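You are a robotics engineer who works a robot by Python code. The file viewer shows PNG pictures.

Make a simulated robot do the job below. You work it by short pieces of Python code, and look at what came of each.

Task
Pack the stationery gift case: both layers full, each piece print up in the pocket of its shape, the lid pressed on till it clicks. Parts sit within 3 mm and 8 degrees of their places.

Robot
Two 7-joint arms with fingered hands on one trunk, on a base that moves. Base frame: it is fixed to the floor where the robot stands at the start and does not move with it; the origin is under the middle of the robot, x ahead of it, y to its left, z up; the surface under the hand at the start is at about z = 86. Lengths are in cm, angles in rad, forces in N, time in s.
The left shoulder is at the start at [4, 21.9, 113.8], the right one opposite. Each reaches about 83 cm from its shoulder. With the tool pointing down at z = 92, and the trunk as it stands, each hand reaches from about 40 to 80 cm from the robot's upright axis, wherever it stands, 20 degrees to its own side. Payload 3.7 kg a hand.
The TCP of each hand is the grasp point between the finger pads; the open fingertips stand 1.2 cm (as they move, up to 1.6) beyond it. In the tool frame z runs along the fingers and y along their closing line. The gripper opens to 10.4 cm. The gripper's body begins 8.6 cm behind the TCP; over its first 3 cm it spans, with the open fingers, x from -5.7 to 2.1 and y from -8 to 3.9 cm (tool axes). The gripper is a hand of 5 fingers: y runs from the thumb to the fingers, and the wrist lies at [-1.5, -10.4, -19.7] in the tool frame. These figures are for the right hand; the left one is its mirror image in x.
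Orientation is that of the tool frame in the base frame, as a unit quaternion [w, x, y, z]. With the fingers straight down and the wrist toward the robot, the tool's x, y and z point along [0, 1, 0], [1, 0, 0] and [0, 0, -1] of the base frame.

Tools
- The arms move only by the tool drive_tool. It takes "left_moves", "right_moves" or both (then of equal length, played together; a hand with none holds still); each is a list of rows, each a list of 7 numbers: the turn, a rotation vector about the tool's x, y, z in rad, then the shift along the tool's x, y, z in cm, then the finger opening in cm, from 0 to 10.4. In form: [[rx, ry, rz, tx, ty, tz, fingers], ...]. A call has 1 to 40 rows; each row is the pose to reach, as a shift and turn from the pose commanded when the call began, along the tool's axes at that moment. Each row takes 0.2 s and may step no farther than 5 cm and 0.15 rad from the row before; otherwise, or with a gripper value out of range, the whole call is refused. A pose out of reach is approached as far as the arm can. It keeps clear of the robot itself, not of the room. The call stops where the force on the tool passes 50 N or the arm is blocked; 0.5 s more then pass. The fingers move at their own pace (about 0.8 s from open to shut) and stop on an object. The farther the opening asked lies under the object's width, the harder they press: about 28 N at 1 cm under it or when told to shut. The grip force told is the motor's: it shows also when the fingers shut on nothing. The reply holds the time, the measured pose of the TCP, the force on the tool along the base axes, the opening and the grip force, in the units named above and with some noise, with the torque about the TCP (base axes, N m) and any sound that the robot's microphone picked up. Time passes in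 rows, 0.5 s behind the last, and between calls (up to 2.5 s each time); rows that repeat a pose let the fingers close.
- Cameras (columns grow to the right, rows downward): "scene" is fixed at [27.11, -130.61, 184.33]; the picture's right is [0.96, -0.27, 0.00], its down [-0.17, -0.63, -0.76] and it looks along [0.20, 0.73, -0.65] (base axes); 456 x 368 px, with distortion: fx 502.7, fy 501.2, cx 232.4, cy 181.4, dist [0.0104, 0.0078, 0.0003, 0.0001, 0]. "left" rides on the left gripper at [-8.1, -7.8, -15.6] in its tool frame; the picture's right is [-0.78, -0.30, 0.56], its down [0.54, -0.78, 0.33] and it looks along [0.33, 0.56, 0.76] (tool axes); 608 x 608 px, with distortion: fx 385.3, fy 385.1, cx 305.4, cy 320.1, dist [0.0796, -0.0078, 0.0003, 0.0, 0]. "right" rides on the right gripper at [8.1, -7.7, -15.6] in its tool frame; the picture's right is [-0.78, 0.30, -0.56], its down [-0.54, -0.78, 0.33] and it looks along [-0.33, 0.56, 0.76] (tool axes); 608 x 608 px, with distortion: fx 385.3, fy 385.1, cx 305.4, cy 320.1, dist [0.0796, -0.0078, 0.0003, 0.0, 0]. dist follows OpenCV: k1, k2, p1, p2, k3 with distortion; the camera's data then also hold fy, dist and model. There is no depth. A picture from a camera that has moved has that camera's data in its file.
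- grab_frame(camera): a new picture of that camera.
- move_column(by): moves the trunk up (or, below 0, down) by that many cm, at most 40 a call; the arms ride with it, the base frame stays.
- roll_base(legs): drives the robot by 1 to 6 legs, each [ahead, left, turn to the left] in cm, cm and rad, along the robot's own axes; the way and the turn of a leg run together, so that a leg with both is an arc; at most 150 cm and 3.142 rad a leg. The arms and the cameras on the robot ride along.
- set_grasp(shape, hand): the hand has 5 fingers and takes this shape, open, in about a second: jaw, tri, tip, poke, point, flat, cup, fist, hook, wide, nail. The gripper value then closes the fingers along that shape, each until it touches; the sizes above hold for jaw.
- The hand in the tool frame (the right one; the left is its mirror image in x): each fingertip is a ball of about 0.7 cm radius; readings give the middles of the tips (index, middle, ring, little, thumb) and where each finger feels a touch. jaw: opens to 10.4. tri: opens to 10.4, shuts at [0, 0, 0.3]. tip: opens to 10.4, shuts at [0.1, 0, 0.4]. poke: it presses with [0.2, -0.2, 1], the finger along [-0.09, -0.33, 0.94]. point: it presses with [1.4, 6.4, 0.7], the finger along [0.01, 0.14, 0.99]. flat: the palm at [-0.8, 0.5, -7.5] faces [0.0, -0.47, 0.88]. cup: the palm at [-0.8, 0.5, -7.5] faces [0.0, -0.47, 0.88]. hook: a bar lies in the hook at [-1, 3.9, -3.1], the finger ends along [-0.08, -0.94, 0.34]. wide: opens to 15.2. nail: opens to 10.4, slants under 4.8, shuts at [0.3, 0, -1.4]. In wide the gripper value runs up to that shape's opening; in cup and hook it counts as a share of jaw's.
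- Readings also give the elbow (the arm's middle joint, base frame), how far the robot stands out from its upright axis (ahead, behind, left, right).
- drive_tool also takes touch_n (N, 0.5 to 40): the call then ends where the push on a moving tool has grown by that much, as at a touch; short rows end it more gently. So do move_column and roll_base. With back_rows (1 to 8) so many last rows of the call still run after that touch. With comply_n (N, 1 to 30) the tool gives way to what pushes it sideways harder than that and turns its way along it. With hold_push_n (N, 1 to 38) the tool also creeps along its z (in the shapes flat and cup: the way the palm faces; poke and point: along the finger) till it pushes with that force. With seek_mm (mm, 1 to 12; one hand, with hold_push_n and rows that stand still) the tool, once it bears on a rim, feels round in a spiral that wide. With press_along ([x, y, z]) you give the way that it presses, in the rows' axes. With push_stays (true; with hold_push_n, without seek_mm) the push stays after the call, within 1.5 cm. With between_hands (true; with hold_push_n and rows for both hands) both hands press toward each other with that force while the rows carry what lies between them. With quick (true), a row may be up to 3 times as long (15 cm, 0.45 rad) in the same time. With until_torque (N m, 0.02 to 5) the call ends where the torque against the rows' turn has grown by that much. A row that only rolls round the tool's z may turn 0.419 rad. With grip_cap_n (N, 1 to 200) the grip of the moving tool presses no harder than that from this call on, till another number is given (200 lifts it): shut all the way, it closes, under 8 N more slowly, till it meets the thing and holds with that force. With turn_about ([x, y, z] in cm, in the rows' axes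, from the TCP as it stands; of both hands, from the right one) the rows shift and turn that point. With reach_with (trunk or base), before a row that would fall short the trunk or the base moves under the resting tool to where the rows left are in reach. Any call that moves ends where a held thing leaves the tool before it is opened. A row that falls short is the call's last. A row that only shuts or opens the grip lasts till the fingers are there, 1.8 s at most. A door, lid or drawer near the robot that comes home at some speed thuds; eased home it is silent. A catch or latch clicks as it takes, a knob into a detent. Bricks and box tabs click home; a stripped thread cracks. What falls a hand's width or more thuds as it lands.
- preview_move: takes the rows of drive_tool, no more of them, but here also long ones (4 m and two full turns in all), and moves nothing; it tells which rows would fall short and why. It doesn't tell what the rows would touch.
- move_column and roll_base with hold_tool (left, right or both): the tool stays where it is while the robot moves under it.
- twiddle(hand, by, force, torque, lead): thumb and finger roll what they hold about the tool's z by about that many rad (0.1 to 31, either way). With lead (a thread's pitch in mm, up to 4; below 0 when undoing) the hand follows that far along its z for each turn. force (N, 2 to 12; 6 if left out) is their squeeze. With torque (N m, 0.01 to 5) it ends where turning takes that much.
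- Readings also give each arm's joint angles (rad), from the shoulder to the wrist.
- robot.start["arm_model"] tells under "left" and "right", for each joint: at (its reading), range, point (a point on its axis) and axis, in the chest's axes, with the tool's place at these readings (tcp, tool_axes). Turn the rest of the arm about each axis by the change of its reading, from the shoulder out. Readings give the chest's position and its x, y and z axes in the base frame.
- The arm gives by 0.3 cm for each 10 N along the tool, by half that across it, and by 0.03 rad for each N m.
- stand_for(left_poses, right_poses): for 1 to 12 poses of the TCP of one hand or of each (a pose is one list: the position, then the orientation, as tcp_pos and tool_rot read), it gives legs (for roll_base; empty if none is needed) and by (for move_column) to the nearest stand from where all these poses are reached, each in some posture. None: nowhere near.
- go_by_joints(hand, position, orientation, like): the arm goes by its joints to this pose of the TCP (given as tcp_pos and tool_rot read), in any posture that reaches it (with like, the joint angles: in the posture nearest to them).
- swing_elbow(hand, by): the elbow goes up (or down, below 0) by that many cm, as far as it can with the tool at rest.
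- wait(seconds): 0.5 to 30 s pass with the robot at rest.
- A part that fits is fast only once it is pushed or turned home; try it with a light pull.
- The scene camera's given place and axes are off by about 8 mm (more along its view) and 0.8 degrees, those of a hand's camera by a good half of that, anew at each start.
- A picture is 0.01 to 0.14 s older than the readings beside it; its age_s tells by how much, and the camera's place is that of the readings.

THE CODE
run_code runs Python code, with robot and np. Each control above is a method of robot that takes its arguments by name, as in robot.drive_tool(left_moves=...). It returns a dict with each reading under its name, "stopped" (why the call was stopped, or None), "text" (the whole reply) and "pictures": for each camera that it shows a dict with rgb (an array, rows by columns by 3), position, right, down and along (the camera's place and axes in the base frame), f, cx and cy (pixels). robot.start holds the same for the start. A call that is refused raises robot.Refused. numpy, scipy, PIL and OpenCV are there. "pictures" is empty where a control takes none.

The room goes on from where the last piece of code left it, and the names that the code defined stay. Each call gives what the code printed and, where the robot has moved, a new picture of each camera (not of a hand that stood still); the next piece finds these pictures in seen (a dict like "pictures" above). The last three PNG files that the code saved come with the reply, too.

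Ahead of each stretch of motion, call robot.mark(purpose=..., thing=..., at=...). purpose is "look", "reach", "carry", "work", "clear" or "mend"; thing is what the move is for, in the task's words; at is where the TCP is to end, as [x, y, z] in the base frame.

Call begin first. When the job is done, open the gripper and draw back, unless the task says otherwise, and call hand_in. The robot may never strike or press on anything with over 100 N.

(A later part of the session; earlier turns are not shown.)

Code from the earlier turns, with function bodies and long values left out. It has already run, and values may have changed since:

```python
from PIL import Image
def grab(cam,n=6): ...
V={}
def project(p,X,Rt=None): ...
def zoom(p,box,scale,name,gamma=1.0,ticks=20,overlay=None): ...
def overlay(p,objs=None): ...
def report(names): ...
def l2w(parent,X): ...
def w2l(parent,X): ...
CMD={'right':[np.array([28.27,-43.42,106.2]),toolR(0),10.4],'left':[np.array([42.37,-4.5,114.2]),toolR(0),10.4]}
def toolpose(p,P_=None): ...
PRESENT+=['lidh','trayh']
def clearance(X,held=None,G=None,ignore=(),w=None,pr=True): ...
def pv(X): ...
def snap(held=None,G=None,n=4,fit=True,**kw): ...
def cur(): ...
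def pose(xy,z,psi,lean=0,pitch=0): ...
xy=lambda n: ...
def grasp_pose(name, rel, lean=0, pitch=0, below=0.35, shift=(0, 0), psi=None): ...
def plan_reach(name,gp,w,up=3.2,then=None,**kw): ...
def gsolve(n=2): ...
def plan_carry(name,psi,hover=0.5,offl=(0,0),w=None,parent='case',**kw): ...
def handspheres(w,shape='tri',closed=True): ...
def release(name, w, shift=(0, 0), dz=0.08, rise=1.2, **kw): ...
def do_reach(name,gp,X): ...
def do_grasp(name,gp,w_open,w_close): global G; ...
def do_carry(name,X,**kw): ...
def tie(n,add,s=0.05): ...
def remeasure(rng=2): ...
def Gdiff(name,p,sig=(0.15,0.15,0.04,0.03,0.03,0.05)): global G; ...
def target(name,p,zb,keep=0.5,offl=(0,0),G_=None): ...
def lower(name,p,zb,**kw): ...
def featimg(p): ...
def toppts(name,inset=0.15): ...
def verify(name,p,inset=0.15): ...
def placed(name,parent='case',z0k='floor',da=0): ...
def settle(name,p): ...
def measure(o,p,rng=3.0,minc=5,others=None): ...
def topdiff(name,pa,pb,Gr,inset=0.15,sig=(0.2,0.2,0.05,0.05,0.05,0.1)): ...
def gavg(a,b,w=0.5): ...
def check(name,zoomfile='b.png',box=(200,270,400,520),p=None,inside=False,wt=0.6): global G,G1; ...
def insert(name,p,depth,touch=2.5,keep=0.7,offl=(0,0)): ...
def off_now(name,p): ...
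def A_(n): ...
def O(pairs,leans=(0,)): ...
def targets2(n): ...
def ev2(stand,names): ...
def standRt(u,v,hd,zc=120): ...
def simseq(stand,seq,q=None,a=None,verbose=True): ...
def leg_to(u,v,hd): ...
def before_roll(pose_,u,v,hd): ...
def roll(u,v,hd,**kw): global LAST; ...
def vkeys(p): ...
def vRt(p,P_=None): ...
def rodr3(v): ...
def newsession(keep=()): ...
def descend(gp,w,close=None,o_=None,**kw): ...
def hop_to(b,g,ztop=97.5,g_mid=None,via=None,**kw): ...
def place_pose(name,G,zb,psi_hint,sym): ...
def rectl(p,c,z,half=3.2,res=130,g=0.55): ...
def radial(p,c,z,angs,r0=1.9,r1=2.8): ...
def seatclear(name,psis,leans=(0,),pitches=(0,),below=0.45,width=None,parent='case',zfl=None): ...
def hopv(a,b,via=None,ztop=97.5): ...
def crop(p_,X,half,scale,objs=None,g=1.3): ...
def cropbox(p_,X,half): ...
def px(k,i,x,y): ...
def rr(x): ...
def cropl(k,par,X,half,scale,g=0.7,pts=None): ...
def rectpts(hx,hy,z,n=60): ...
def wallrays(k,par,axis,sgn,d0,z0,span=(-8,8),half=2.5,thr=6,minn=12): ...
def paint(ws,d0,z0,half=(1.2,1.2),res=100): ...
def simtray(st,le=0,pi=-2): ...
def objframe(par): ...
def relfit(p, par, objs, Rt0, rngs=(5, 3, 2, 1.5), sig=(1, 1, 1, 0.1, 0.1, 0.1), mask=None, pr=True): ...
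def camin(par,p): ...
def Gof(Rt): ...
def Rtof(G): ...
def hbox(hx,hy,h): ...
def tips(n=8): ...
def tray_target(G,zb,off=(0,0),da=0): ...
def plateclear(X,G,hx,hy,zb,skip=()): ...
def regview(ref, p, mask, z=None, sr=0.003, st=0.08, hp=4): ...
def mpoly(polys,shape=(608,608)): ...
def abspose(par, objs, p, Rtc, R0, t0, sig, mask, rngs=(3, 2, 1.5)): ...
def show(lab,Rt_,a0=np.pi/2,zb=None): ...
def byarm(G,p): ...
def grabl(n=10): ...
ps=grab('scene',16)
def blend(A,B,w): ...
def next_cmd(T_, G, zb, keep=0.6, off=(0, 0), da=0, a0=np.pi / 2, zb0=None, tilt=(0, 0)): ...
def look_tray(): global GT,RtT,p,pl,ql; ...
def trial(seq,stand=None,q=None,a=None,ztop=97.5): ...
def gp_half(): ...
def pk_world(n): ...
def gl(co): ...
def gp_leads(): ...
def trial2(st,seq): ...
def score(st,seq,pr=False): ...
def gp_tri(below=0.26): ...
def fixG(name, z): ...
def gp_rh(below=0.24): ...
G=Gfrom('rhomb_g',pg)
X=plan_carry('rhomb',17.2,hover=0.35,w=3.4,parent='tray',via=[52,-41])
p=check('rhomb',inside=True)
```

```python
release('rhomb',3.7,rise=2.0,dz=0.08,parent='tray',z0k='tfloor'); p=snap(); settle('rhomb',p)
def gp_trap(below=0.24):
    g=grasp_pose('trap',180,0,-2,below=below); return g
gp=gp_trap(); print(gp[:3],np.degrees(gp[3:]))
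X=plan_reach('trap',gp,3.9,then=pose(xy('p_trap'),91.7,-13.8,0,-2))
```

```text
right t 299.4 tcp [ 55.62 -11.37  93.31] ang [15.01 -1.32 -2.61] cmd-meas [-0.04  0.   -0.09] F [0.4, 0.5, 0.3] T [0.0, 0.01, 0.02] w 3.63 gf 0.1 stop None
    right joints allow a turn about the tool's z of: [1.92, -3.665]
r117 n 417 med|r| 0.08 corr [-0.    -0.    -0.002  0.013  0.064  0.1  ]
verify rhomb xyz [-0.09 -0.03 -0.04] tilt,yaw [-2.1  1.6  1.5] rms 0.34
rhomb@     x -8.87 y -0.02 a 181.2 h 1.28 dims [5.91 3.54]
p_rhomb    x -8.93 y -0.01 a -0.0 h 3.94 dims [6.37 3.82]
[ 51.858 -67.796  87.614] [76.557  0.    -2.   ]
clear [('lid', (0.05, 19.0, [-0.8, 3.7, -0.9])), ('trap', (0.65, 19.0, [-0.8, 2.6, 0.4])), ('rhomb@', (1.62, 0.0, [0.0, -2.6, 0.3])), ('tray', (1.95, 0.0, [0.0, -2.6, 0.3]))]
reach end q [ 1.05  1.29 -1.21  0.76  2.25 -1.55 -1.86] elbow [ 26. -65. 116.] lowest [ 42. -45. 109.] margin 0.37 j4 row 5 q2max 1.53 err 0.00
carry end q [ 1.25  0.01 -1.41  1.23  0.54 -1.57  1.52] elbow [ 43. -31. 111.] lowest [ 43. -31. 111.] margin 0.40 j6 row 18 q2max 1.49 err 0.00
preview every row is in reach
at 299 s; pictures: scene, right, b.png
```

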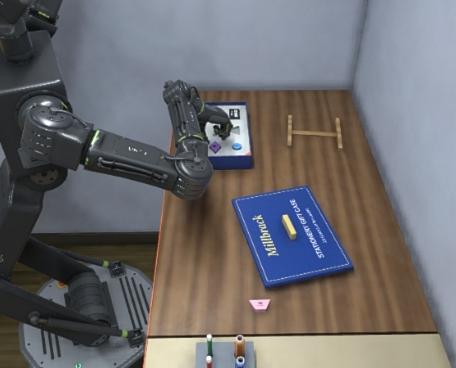

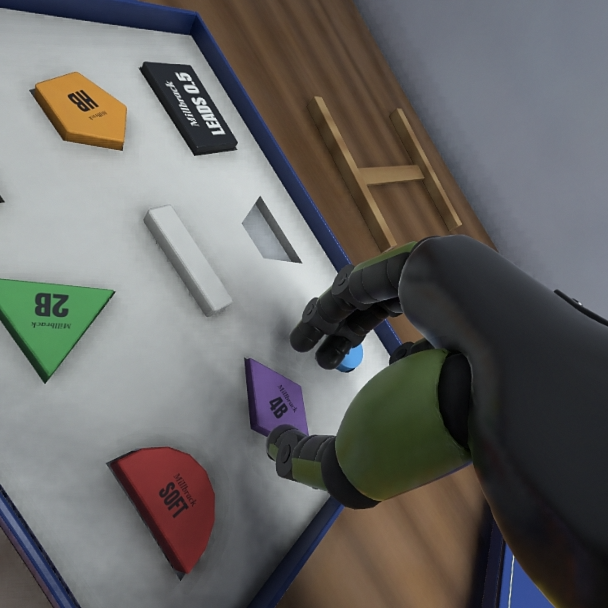

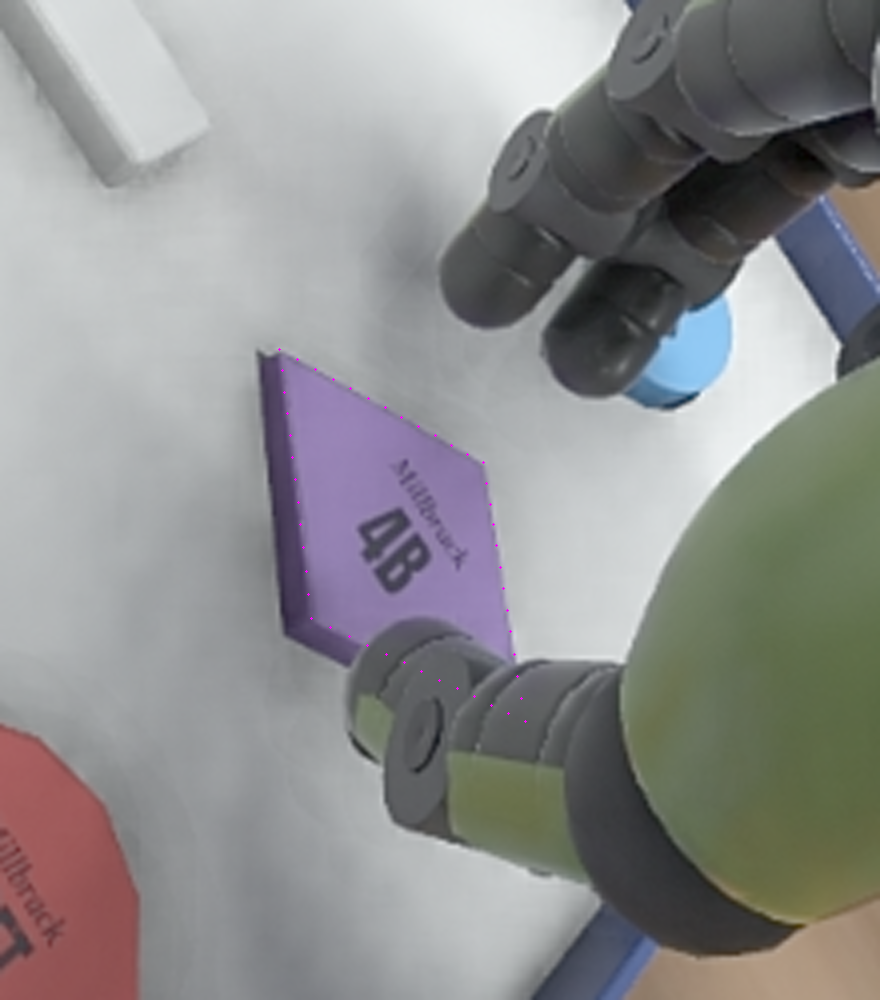

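```python
def gp_trap(below=0.24):
    return grasp_pose('trap',180,0,-2,below=below,shift=(0.1,-0.5))
gp=gp_trap()
X=plan_reach('trap',gp,3.7,then=pose(xy('p_trap'),91.7,-13.8,0,-2))
p=do_reach('trap',gp,X); print(CMD['right'][0]-toolpose(p)[0]); report(['lid'])
zoom(p,(130,130,430,480),3.2,'b.png',0.6,0,overlay(p,['lid','trap']))
```

```text
clear [('trap', (0.45, 19.0, [-0.8, 2.6, 0.4])), ('lid', (0.58, 19.0, [-0.8, 3.6, -0.9])), ('rhomb@', (1.62, 0.0, [0.0, -2.6, 0.3])), ('tray', (1.95, 0.0, [0.0, -2.6, 0.3]))]
reach end q [ 1.04  1.32 -1.22  0.8   2.26 -1.53 -1.86] elbow [ 25. -65. 116.] lowest [ 42. -45. 109.] margin 0.36 j4 row 5 q2max 1.54 err 0.00
carry end q [ 1.25  0.01 -1.41  1.23  0.54 -1.57  1.52] elbow [ 43. -31. 111.] lowest [ 43. -31. 111.] margin 0.40 j6 row 18 q2max 1.51 err 0.00
preview every row is in reach
right t 304.0 tcp [ 51.27 -67.74  90.62] ang [76.56  0.01 -2.08] cmd-meas [ 0.08 -0.04  0.19] F [-0.3, 0.4, -0.2] T [0.03, 0.02, -0.01] w 3.67 gf 0.1 stop None
    right joints allow a turn about the tool's z of: [1.222, -1.047]
[1.033, 1.339, -1.216, 0.848, 2.265, -1.517, -1.836] [24.54, -65.56, 116.28]
r118 n 157 med|r| 0.19 corr [ 0.003  0.002 -0.001 -0.04   0.003 -0.079]
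trap       x 51.86 y -67.75 a -103.5 h 1.30 dims [4.94 2.39 2.55]
[ 0.061 -0.153 -0.037]
lid        x 65.75 y -48.94 a -0.8 h 2.41 dims [22.39 30.48]
at 304 s; pictures: scene, right, a.png, b.png
```

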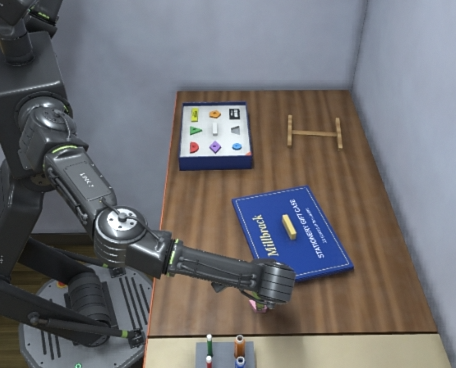

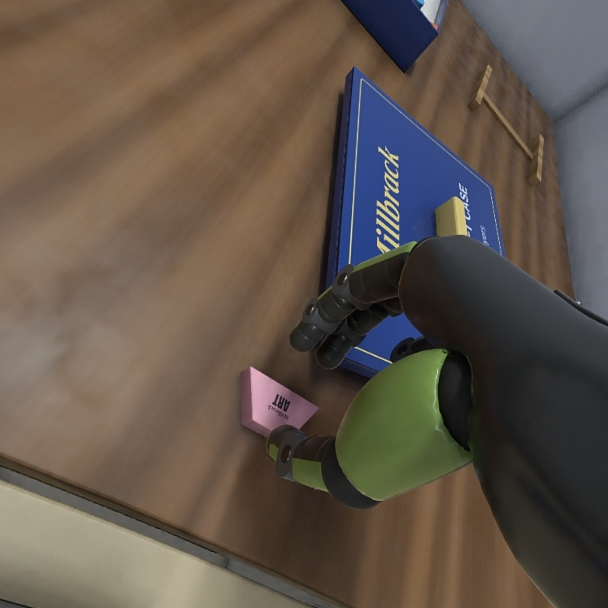

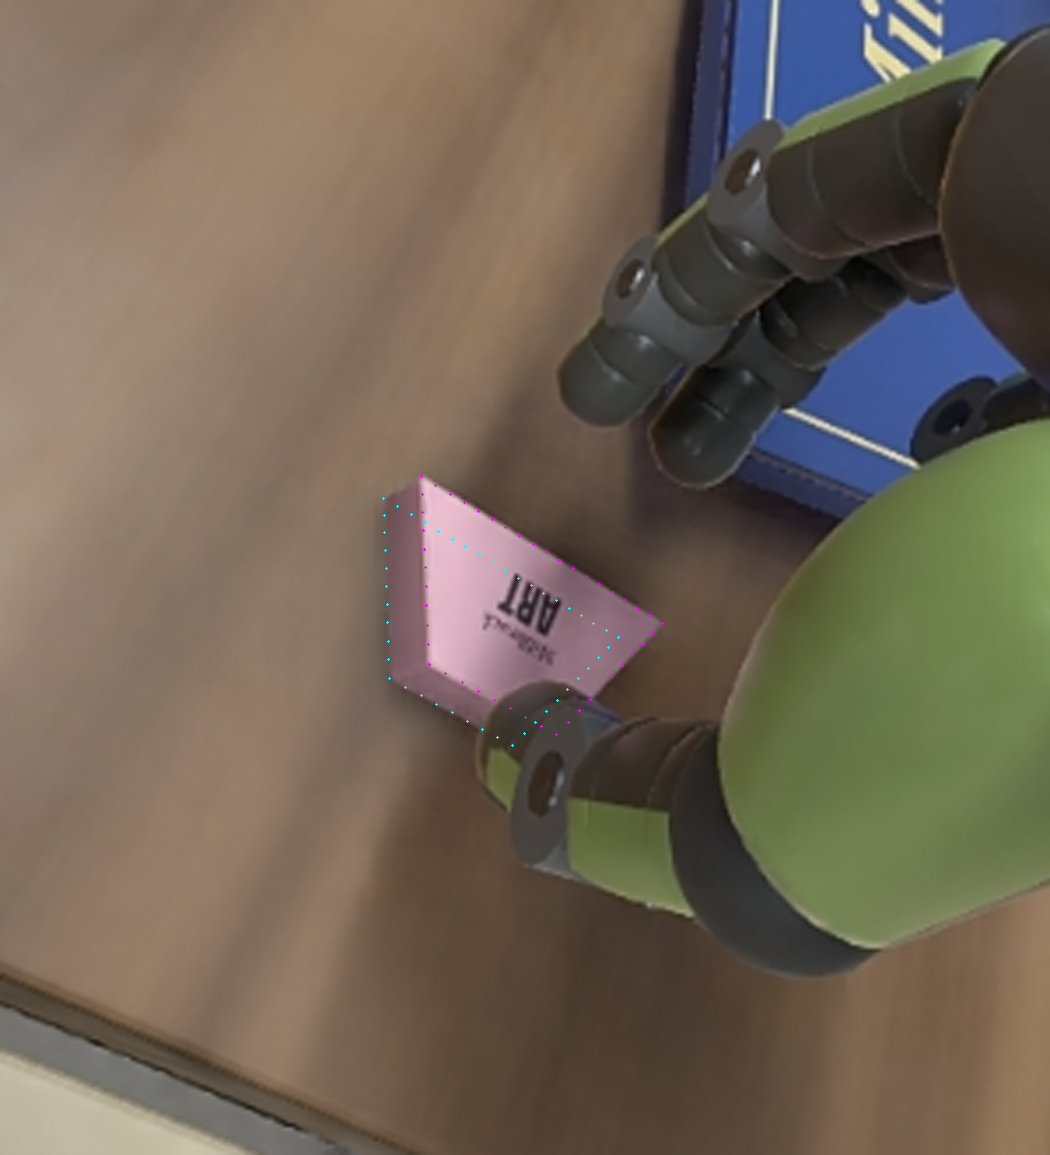

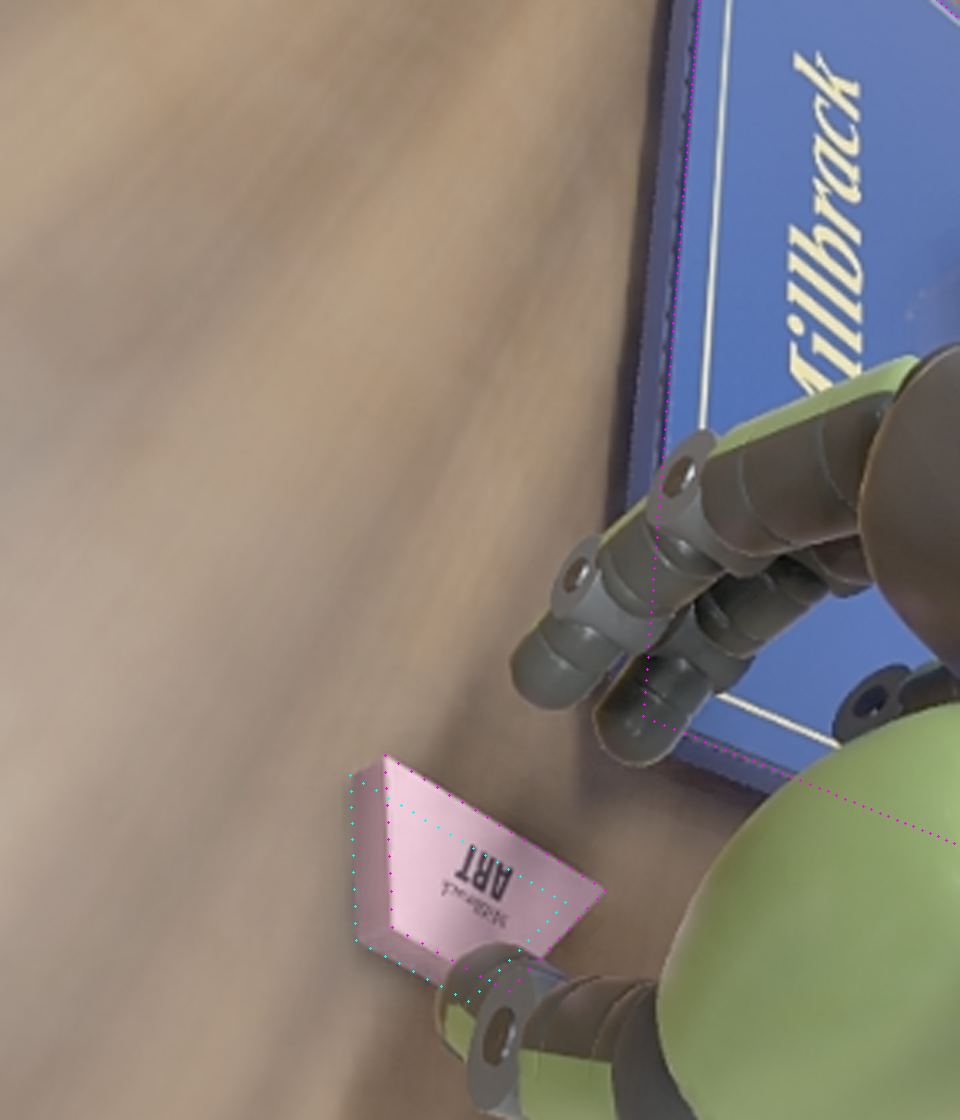

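```python
gp=gp_trap(0.2); gp[:2]+=[0.03,-0.08]; clearance(np.array([cur(),np.r_[gp,3.6]]))
pg=do_grasp('trap',gp,3.6,1.4); print(G[1])
X=plan_carry('trap',-13.8,hover=0.35,w=2.9,parent='tray')
```

```text
clear [('trap', (0.33, 1.0, [-0.8, 2.5, 0.4])), ('lid', (0.58, 1.0, [-0.8, 3.5, -0.9]))]
right t 306.4 tcp [ 51.34 -67.74  87.52] ang [76.56  0.01 -2.08] cmd-meas [ 0.03 -0.11  0.14] F [-0.7, 0.3, 0.0] T [0.0, -0.01, -0.05] w 2.16 gf 10.1 stop None
    right_mean force: [0.02, 0.09, 0.05]
    right_touch: [[0.78, 1.23, 0.4], [-0.93, 1.23, 0.39], -, -, [-0.04, -1.44, 0.23]]
    right joints allow a turn about the tool's z of: [1.047, -0.524]
r119 n 133 med|r| 0.23 corr [ 0.001  0.001 -0.002 -0.067 -0.034 -0.07 ]
trap       x 51.88 y -67.75 a -103.5 h 1.30 dims [4.95 2.39 2.55]
trap_g     x 51.85 y -67.90 a -102.9 h 1.30 dims [4.95 2.39 2.55]
G [-0.551 -0.134  1.556] tips [[-1.8, -1.28, -0.15], [-1.76, 0.27, -0.09], [1.88, -0.52, -0.1]]
touch res [0.06 0.04 0.08]
[-0.553 -0.131  1.559]
target [64.306 -4.069 92.058] [-14.319  -0.081  -2.142] 21
clear [('lid', (0.69, 0.0, [-0.8, 3.2, -0.9])), ('case', (0.92, 21.0, [-0.8, 2.8, -0.4]))]
seated: clear [('case', (0.46, 0.0, [-0.8, 3.2, -0.9]))]
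carry end q [ 1.26 -0.02 -1.4   1.19  0.53 -1.58  1.51] elbow [ 43. -30. 111.] lowest [ 43. -30. 111.] margin 0.38 j2 row 20 q2max 1.50 err 0.00
preview every row is in reach
at 306 s; pictures: scene, right, a.png
```

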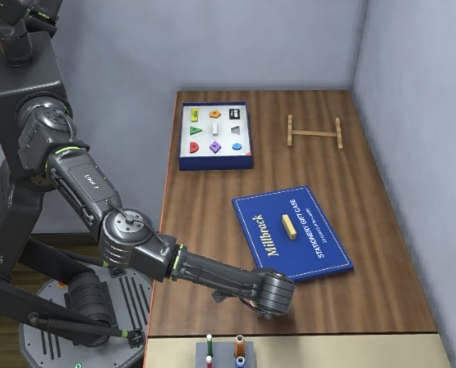

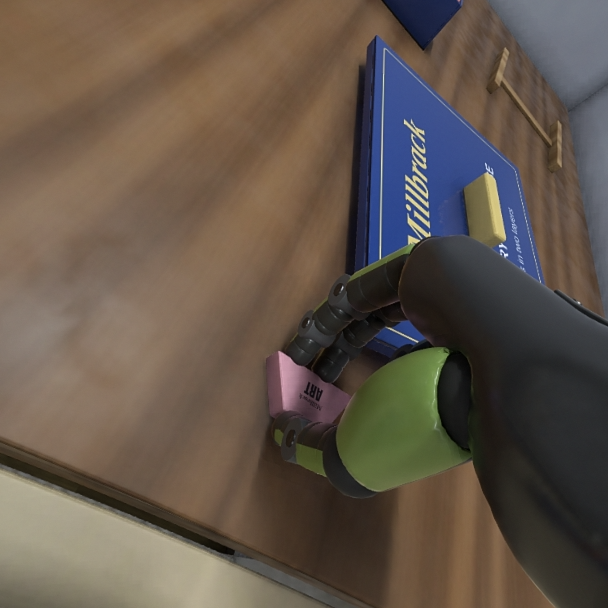

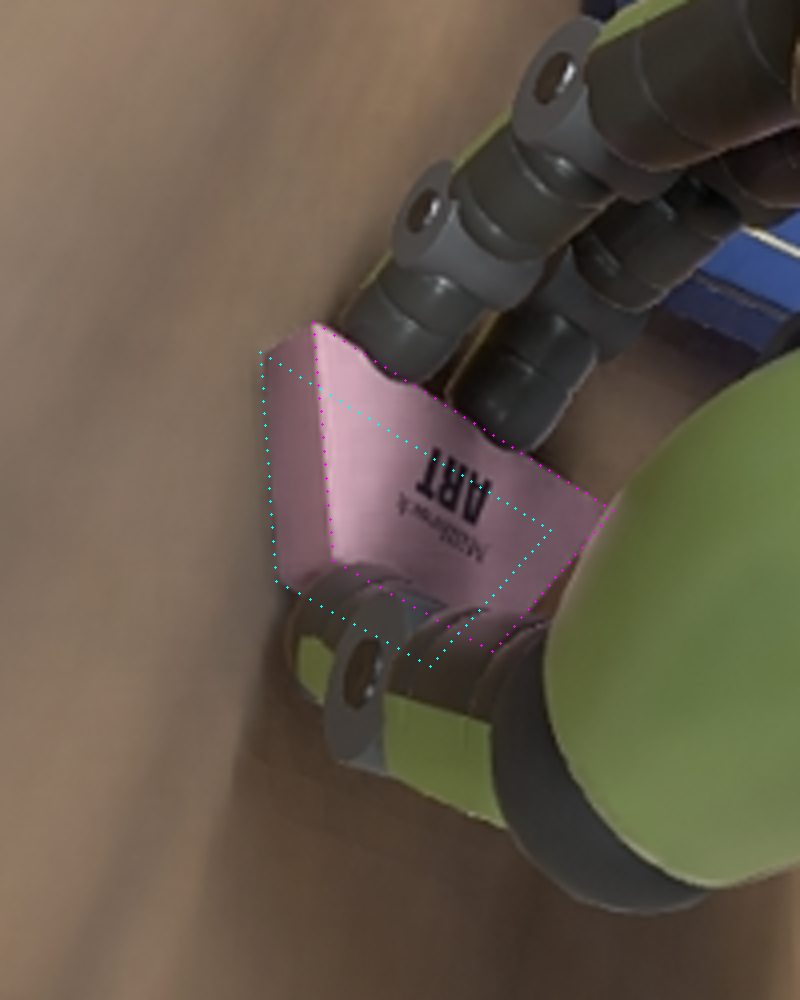

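```python
p=do_carry('trap',X,wt=0.6)
```

```text
right t 311.2 tcp [64.22 -3.83 92.17] ang [-14.22  -0.08  -1.97] cmd-meas [ 0.09 -0.24 -0.11] F [-0.2, -0.2, -0.3] T [-0.05, 0.02, 0.02] w 2.09 gf 9.8 stop None
    right_touch: [[0.82, 1.07, 0.41], [-0.91, 1.16, 0.31], -, -, [-0.04, -1.37, 0.24]]
    right joints allow a turn about the tool's z of: [0.698, -2.094]
[1.25, -0.024, -1.386, 1.194, 0.52, -1.588, 1.508] [42.71, -30.06, 110.61]
r120 n 289 med|r| 0.23 corr [ 0.001  0.001 -0.001  0.137 -0.007  0.061]
topdiff [ 0.069  0.087 -0.038] [ 1.45 -1.47  0.86] rms 0.46
inhand trap d [-0.007  0.018 -0.002] [ 0.68 -0.03 -0.46] n 54 med 0.18
inhand trap d [ 0.038  0.06  -0.004] [1.44 0.3  1.03] n 56 med 0.34
   pick  case axes [-0.177  0.316] z 0.38 yaw 0.24 tilt [ 0.17 -0.07]
   print case axes [-0.245  0.229] z 0.34 yaw 1.09 tilt [1.93 1.01]
   edge  case axes [-0.222  0.273] z 0.38 yaw 1.73 tilt [0.03 0.74]
   cmd-cam [ 0.092 -0.364 -0.022] [-0.24 -0.03 -0.18]
p_trap     x 0.00 y -6.50 a 90.0 h 3.94 dims [5.31 2.51 2.79]
at 311 s; pictures: scene, right, b.png
```

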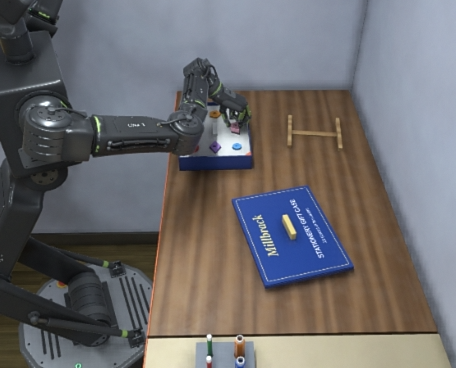

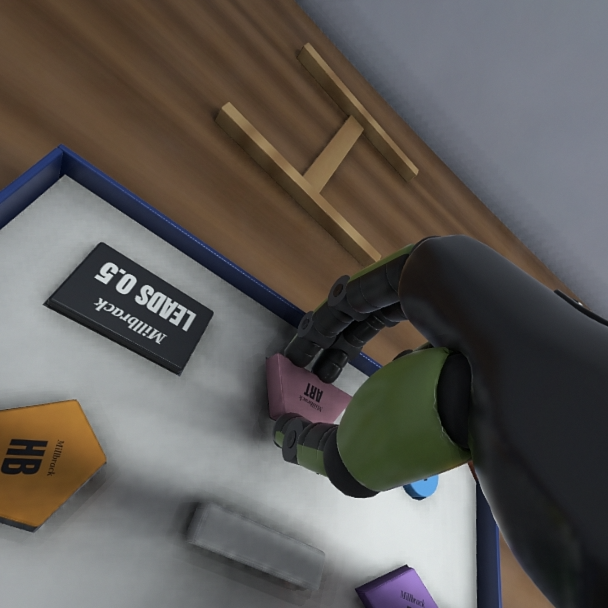

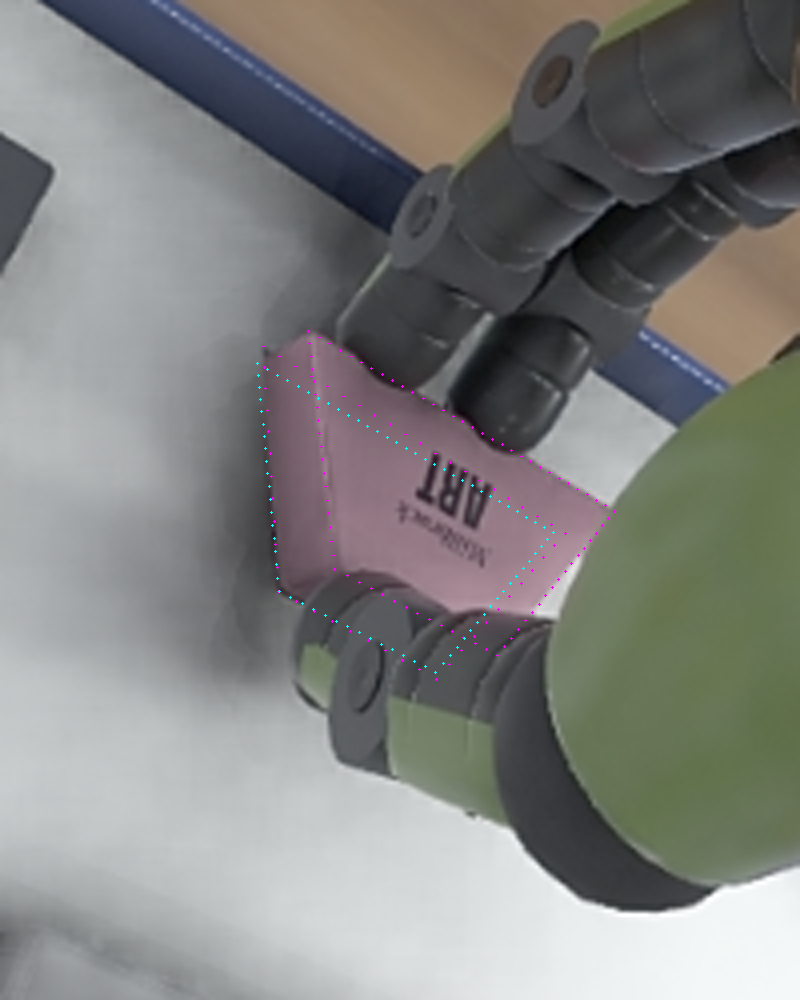

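```python
ps2=grab('scene',12)
box=(220,175,365,300)
A_=zoom(ps,box,5,None,0.8,0); B_=zoom(ps2,box,5,None,0.8,0)
Image.fromarray(np.hstack([A_,B_,np.clip(128+3*(B_.astype(int)-A_),0,255).astype(np.uint8)])).save('a.png')
zoom(p,(0,100,520,608),2.2,'b.png',0.7,0,overlay(p,[n for n in PRESENT if n.endswith('@')]+['case','tray','trayh','p_trap']))
```

```text
at 311 s; pictures: b.png
```

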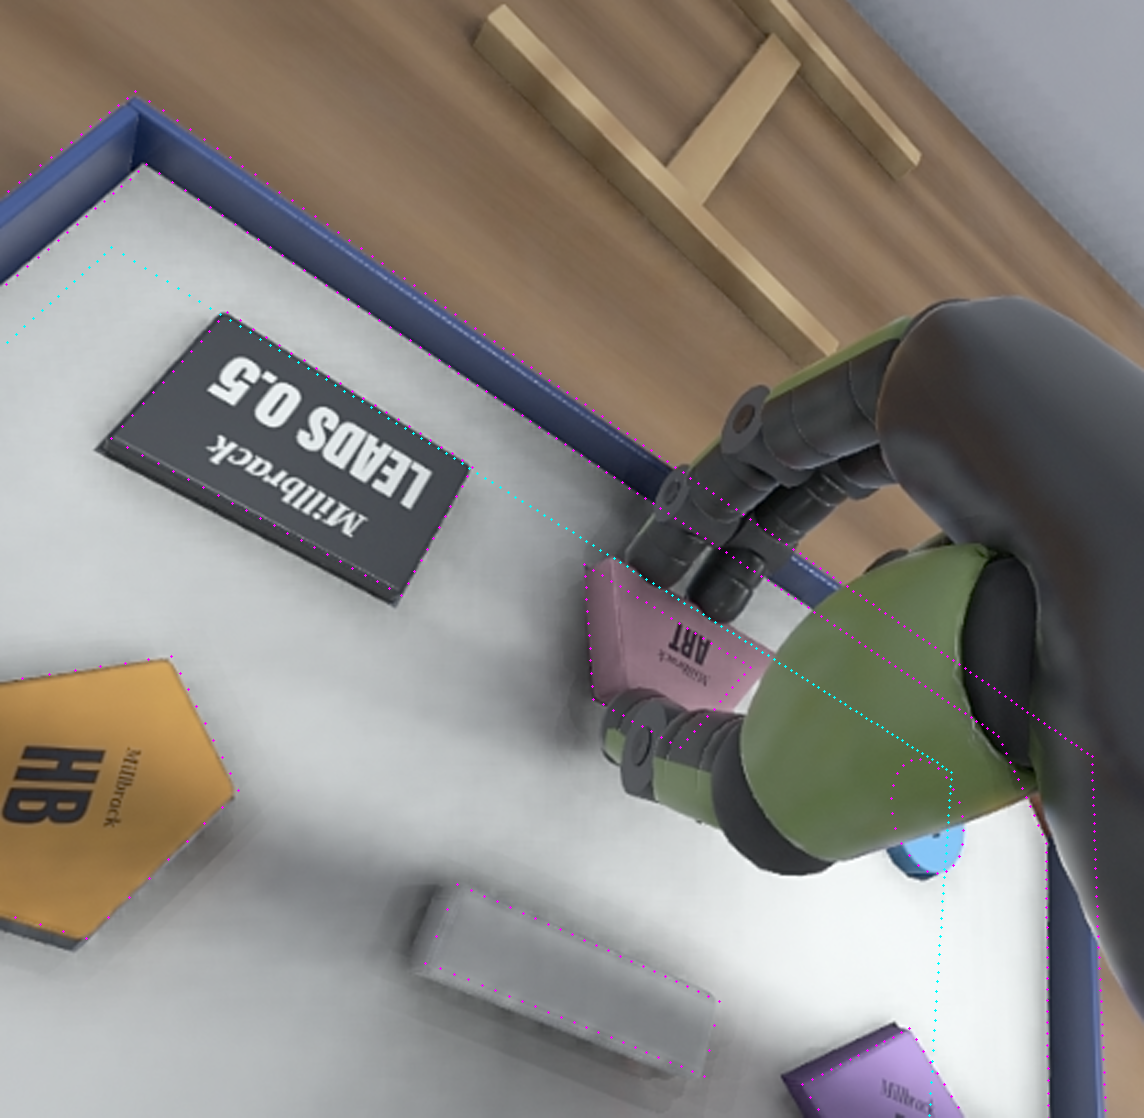

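```python
A_=zoom(ps,box,4,None,0.8,0); B_=zoom(ps2,box,4,None,0.8,0); Dd=np.clip(128+3*(B_.astype(int)-A_),0,255).astype(np.uint8)
Image.fromarray(np.vstack([np.hstack([A_,B_]),np.hstack([Dd,Dd*0])])).save('c.png')
```

```text
at 311 s; pictures: c.png
```

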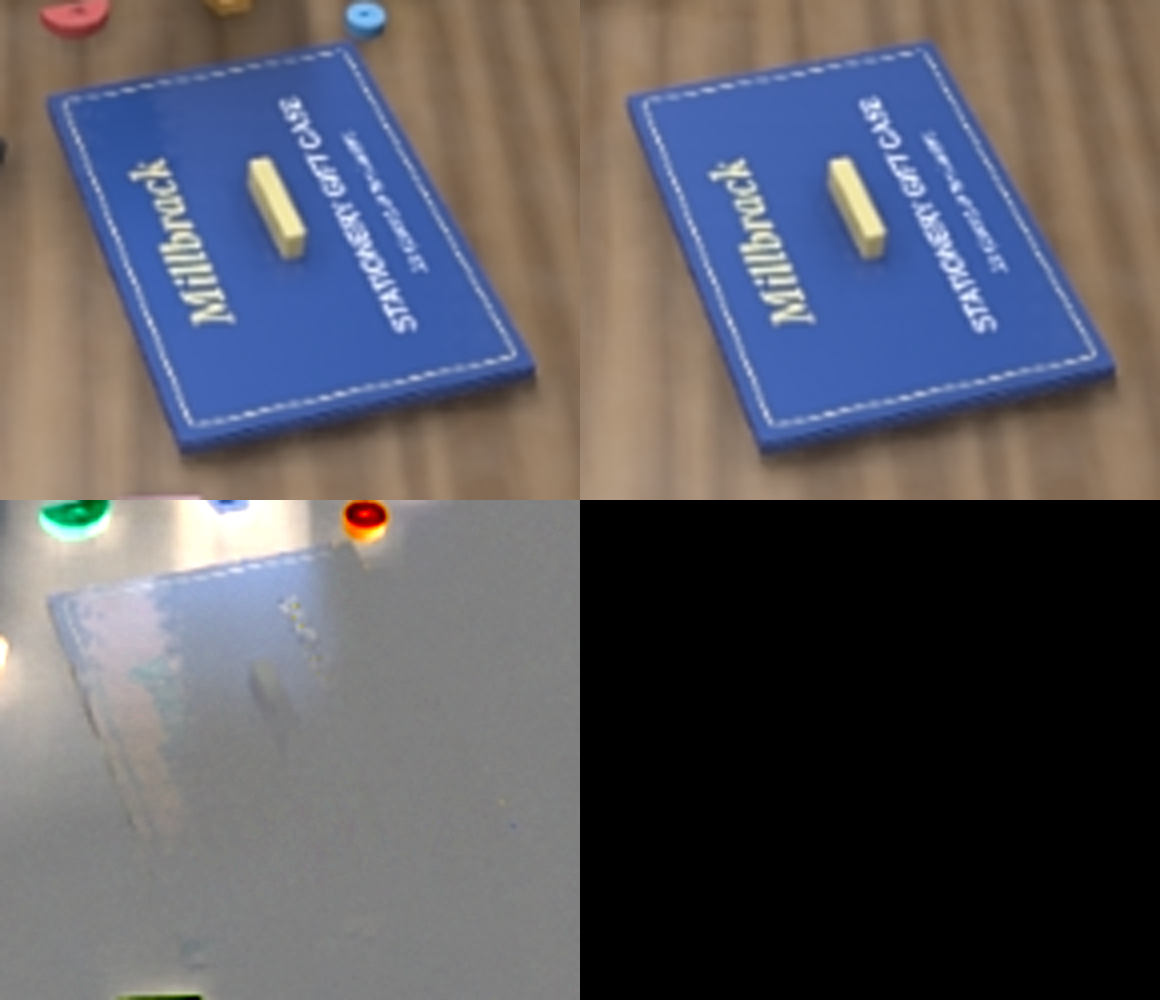

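```python
p=check('trap',p=p,wt=0.4)
lower('trap',p,0.18,keep=0.6); p=check('trap',wt=0.4)
```

```text
topdiff [ 0.069  0.087 -0.038] [ 1.45 -1.47  0.86] rms 0.46
inhand trap d [-0.007  0.018 -0.002] [ 0.68 -0.03 -0.46] n 54 med 0.18
inhand trap d [ 0.038  0.06  -0.004] [1.44 0.3  1.03] n 56 med 0.34
   pick  case axes [-0.177  0.316] z 0.38 yaw 0.24 tilt [ 0.17 -0.07]
   print case axes [-0.245  0.229] z 0.34 yaw 1.09 tilt [1.93 1.01]
   edge  case axes [-0.222  0.273] z 0.38 yaw 1.73 tilt [0.03 0.74]
   cmd-cam [ 0.092 -0.364 -0.022] [-0.24 -0.03 -0.18]
to [64.426 -4.256 91.897] [-15.561   0.964  -2.517]
right t 312.7 tcp [64.56 -4.29 91.91] ang [-15.35   0.72  -2.28] cmd-meas [-0.13  0.03 -0.01] F [-0.4, 0.8, 0.6] T [0.0, -0.01, 0.02] w 2.09 gf 10.2 stop None
    right_touch: [[0.87, 1.05, 0.4], [-0.88, 1.2, 0.33], -, -, [0.01, -1.36, 0.3]]
    right joints allow a turn about the tool's z of: [0.698, -2.269]
r121 n 326 med|r| 0.37 corr [ 0.001  0.001 -0.    -0.109 -0.081 -0.09 ]
topdiff [ 0.077  0.037 -0.017] [ 0.81 -2.22  0.91] rms 0.45
inhand trap d [-0.005  0.019 -0.004] [ 0.57  0.11 -0.24] n 53 med 0.20
inhand trap d [ 0.016  0.025 -0.007] [1.33 0.4  0.36] n 53 med 0.18
   pick  case axes [ 0.138 -0.037] z 0.13 yaw -1.01 tilt [-0.36 -0.8 ]
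   print case axes [ 0.06  -0.072] z 0.11 yaw -0.08 tilt [ 1.99 -0.56]
   edge  case axes [ 0.116 -0.043] z 0.13 yaw -0.41 tilt [-0.44  0.01]
   cmd-cam [-0.005 -0.102  0.058] [-0.22  0.18 -0.24]
at 313 s; pictures: scene, right, b.png
```

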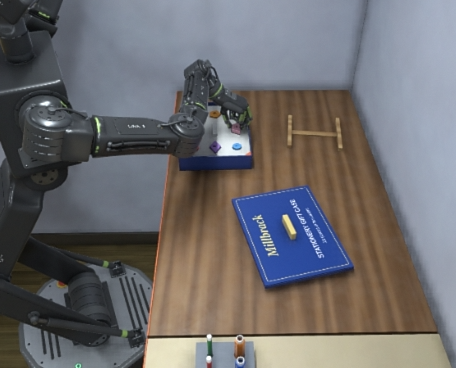

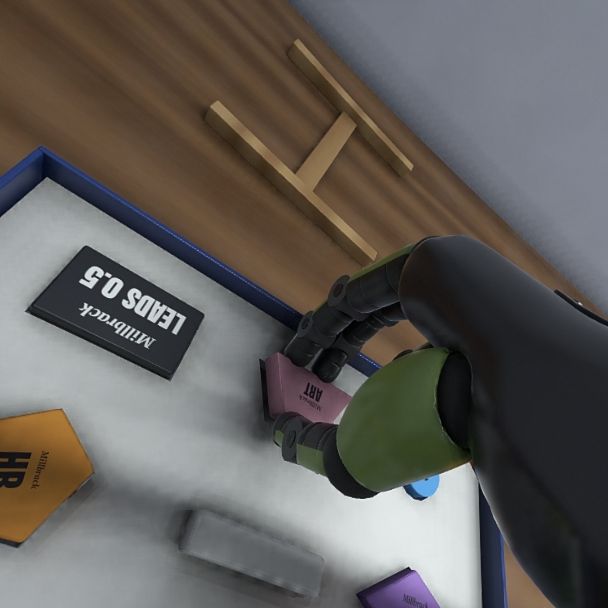

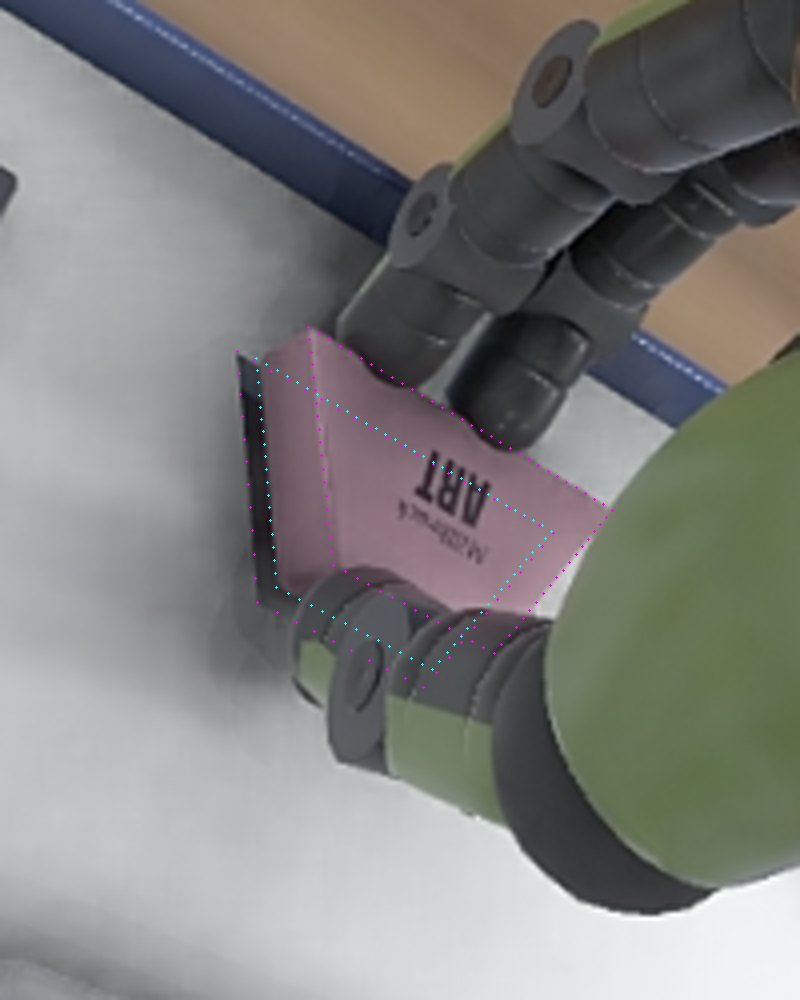

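```python
insert('trap',p,0.3,touch=7,keep=1.0,offl=(0.025,-0.045)); p=check('trap',inside=True)
```

```text
shift [-0.082  0.033] [ 0.4  -0.16 -0.45] down 0.42
right t 313.8 tcp [64.27 -4.12 91.51] ang [-15.34   0.87  -2.83] cmd-meas [ 0.07 -0.1  -0.03] F [-0.1, -1.0, 0.3] T [0.02, -0.02, -0.03] w 2.09 gf 10.5 stop None
    right_touch: [[0.83, 1.13, 0.43], [-0.88, 1.18, 0.25], -, -, [-0.03, -1.37, 0.35]]
    right joints allow a turn about the tool's z of: [0.698, -2.269]
r122 n 306 med|r| 0.24 corr [ 0.001  0.002 -0.001  0.029 -0.067  0.034]
topdiff [ 0.059  0.044 -0.028] [ 0.92 -1.67  0.84] rms 0.43
   pick  case axes [ 0.142 -0.082] z -0.19 yaw -1.03 tilt [-0.82 -0.65]
   print case axes [ 0.082 -0.124] z -0.22 yaw -0.18 tilt [ 1.03 -0.18]
   cmd-cam [-0.06  -0.03  -0.046] [ 0.19  0.04 -0.21]
at 314 s; pictures: scene, right, b.png
```

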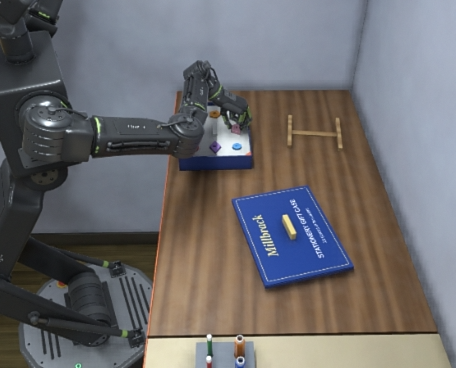

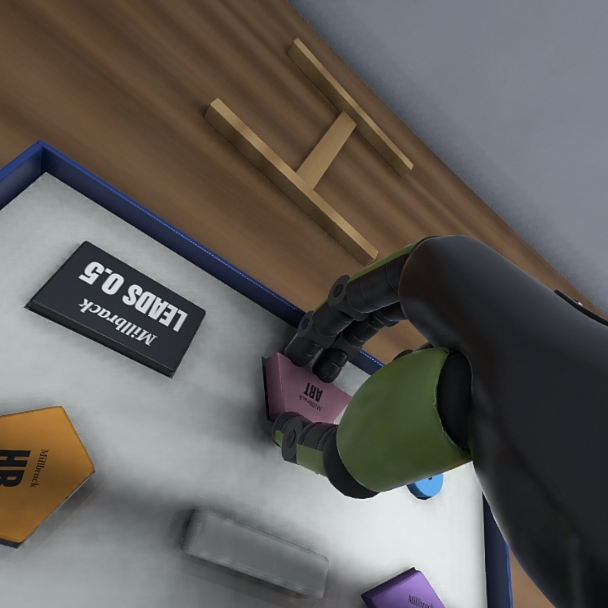

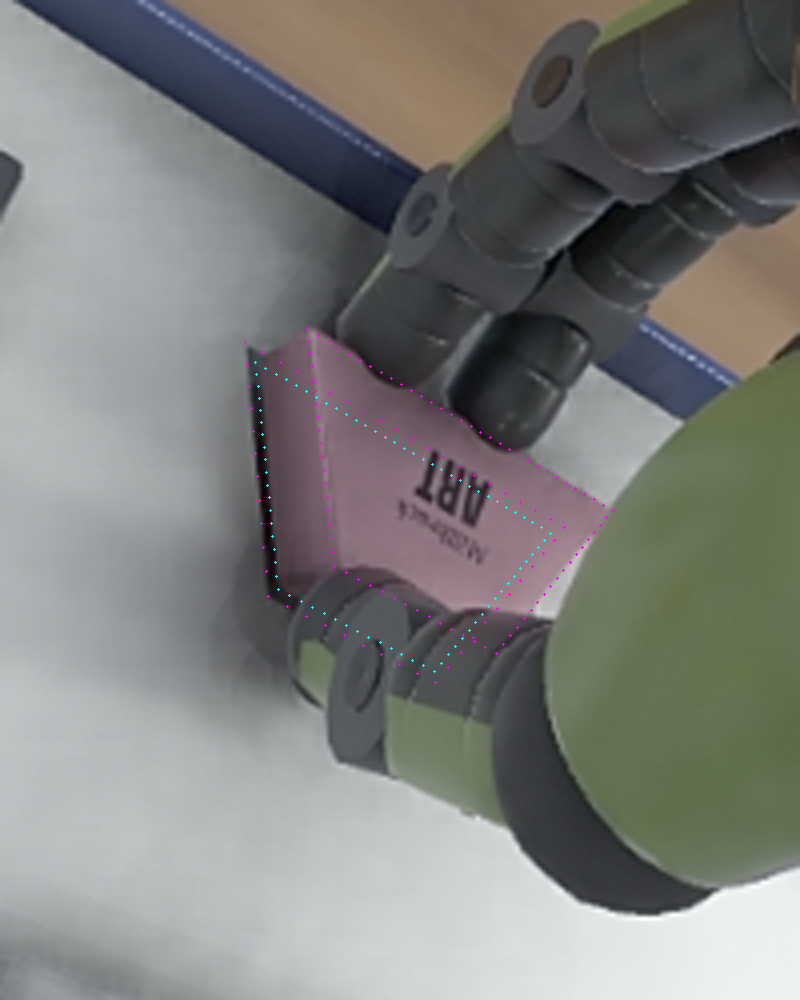

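```python
release('trap',3.1,rise=2.0,dz=-0.06,shift=(-0.04,0.04),parent='tray',z0k='tfloor'); p=snap(); settle('trap',p)
```

```text
right t 315.7 tcp [64.35 -4.19 93.42] ang [-15.34   0.87  -2.83] cmd-meas [-0.04  0.01 -0.  ] F [0.2, 0.7, 0.1] T [0.0, 0.02, 0.0] w 3.1 gf 0.0 stop None
    right joints allow a turn about the tool's z of: [0.698, -2.269]
r123 n 288 med|r| 0.28 corr [-0.     0.002 -0.001 -0.001 -0.002  0.017]
verify trap xyz [ 0.01 -0.08 -0.06] tilt,yaw [-0.7 -1.4 -0.9] rms 0.43
trap@      x 0.07 y -6.49 a 89.5 h 1.30 dims [4.94 2.4  2.55]
p_trap     x 0.00 y -6.50 a 90.0 h 3.94 dims [5.31 2.51 2.79]
at 316 s; pictures: scene, right, b.png
```

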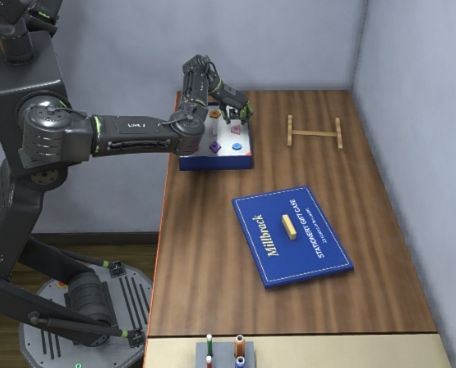

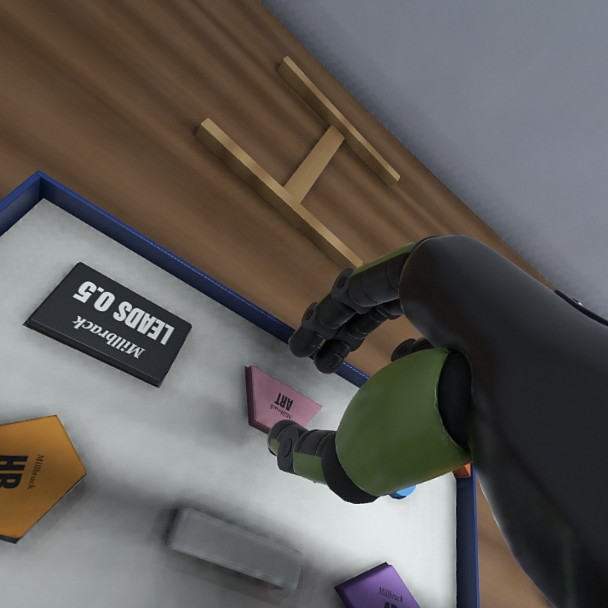

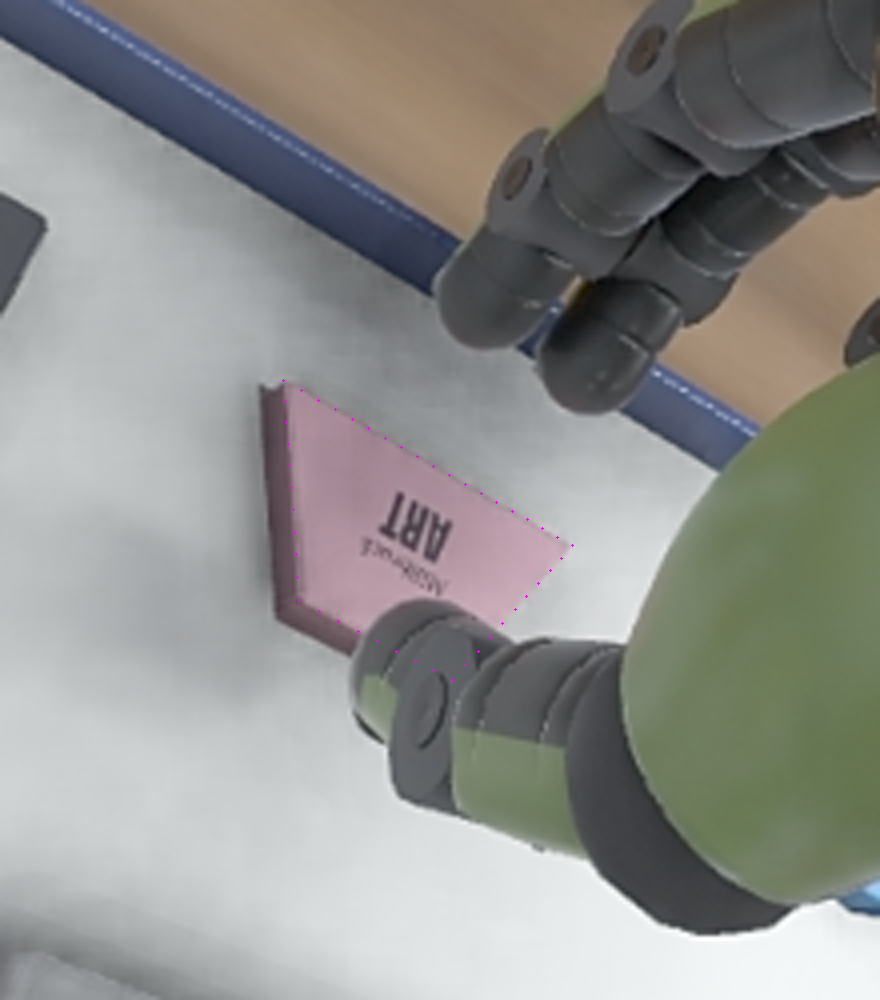

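```python
cand=[k for k in V if V[k]['cam']=='right' and 'nom' in V[k]]; rowsim=[]
for axis,sgn,d0 in((0,-1,11.2),(0,1,11.2),(1,-1,15.2),(1,1,15.2)):
    ws=[w for w in(wallrays(k,'lid',axis,sgn,d0,2.0,span=(-14,14) if axis==0 else(-10,10),minn=20) for k in cand) if w and np.linalg.norm(w2l('lid',vRt(V[w['k']])[1])[:2])<34]
    ws.sort(key=lambda w:np.arctan2(w['c'][0]-d0,w['c'][1]-2.0)); print(axis,sgn,[(w['k'],w['c'].round(1).tolist(),int(w['rows'])) for w in ws])
    if len(ws)>6: ws=[ws[i] for i in np.linspace(0,len(ws)-1,6).round().astype(int)]
    ims=paint(ws,d0,2.0); ims+=[np.zeros((240,240,3),np.uint8)]*(6-len(ims)); rowsim.append(np.hstack(ims))
Image.fromarray(np.vstack(rowsim)).save('a.png')
c=l2w('lid',[0,0,3.5]); good=[]
for k in cand:
    p_=V[k]; R_,t_=vRt(p_); Y=(c-t_)@R_
    if Y[2]>0 and np.abs(Y[:2]/Y[2]).max()<0.7:
        u=project(p_,c[None],(R_,t_))[0]
        if not p_['hmask'][int(u[1]),int(u[0])] if 'hmask' in p_ else True: good.append((round(np.linalg.norm(Y)),k,w2l('lid',t_).round(0).tolist()))
print(sorted(good))
```

```text
0 -1 [('r99', [13.8, 19.5], 44), ('r100', [13.8, 16.5], 30), ('r4', [27.3, 23.2], 65), ('r1', [27.8, 21.3], 54), ('r3', [27.3, 17.2], 51), ('r2', [27.5, 17.3], 52)]
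0 1 [('r4', [-27.3, 23.2], 29), ('r58', [-11.5, 16.7], 31), ('r57', [-11.5, 19.9], 47), ('r47', [9.6, 17.2], 31), ('r46', [9.6, 20.4], 34)]
1 -1 [('r4', [4.6, 23.2], 120), ('r2', [7.6, 17.3], 111), ('r3', [7.7, 17.2], 110), ('r1', [8.1, 21.3], 120), ('r57', [15.0, 19.9], 120), ('r58', [15.1, 16.7], 120), ('r51', [16.0, 20.8], 55), ('r52', [15.9, 17.6], 49)]
1 1 [('r82', [11.3, 16.3], 39), ('r81', [11.2, 19.6], 39)]
[(37, 'r119', [-24.0, -25.0, 16.0]), (39, 'r10', [-35.0, 14.0, 15.0]), (39, 'r11', [-35.0, 14.0, 15.0]), (40, 'r9', [-35.0, 14.0, 19.0]), (57, 'right0', [-45.0, 13.0, 35.0])]
at 316 s; pictures: a.png
```

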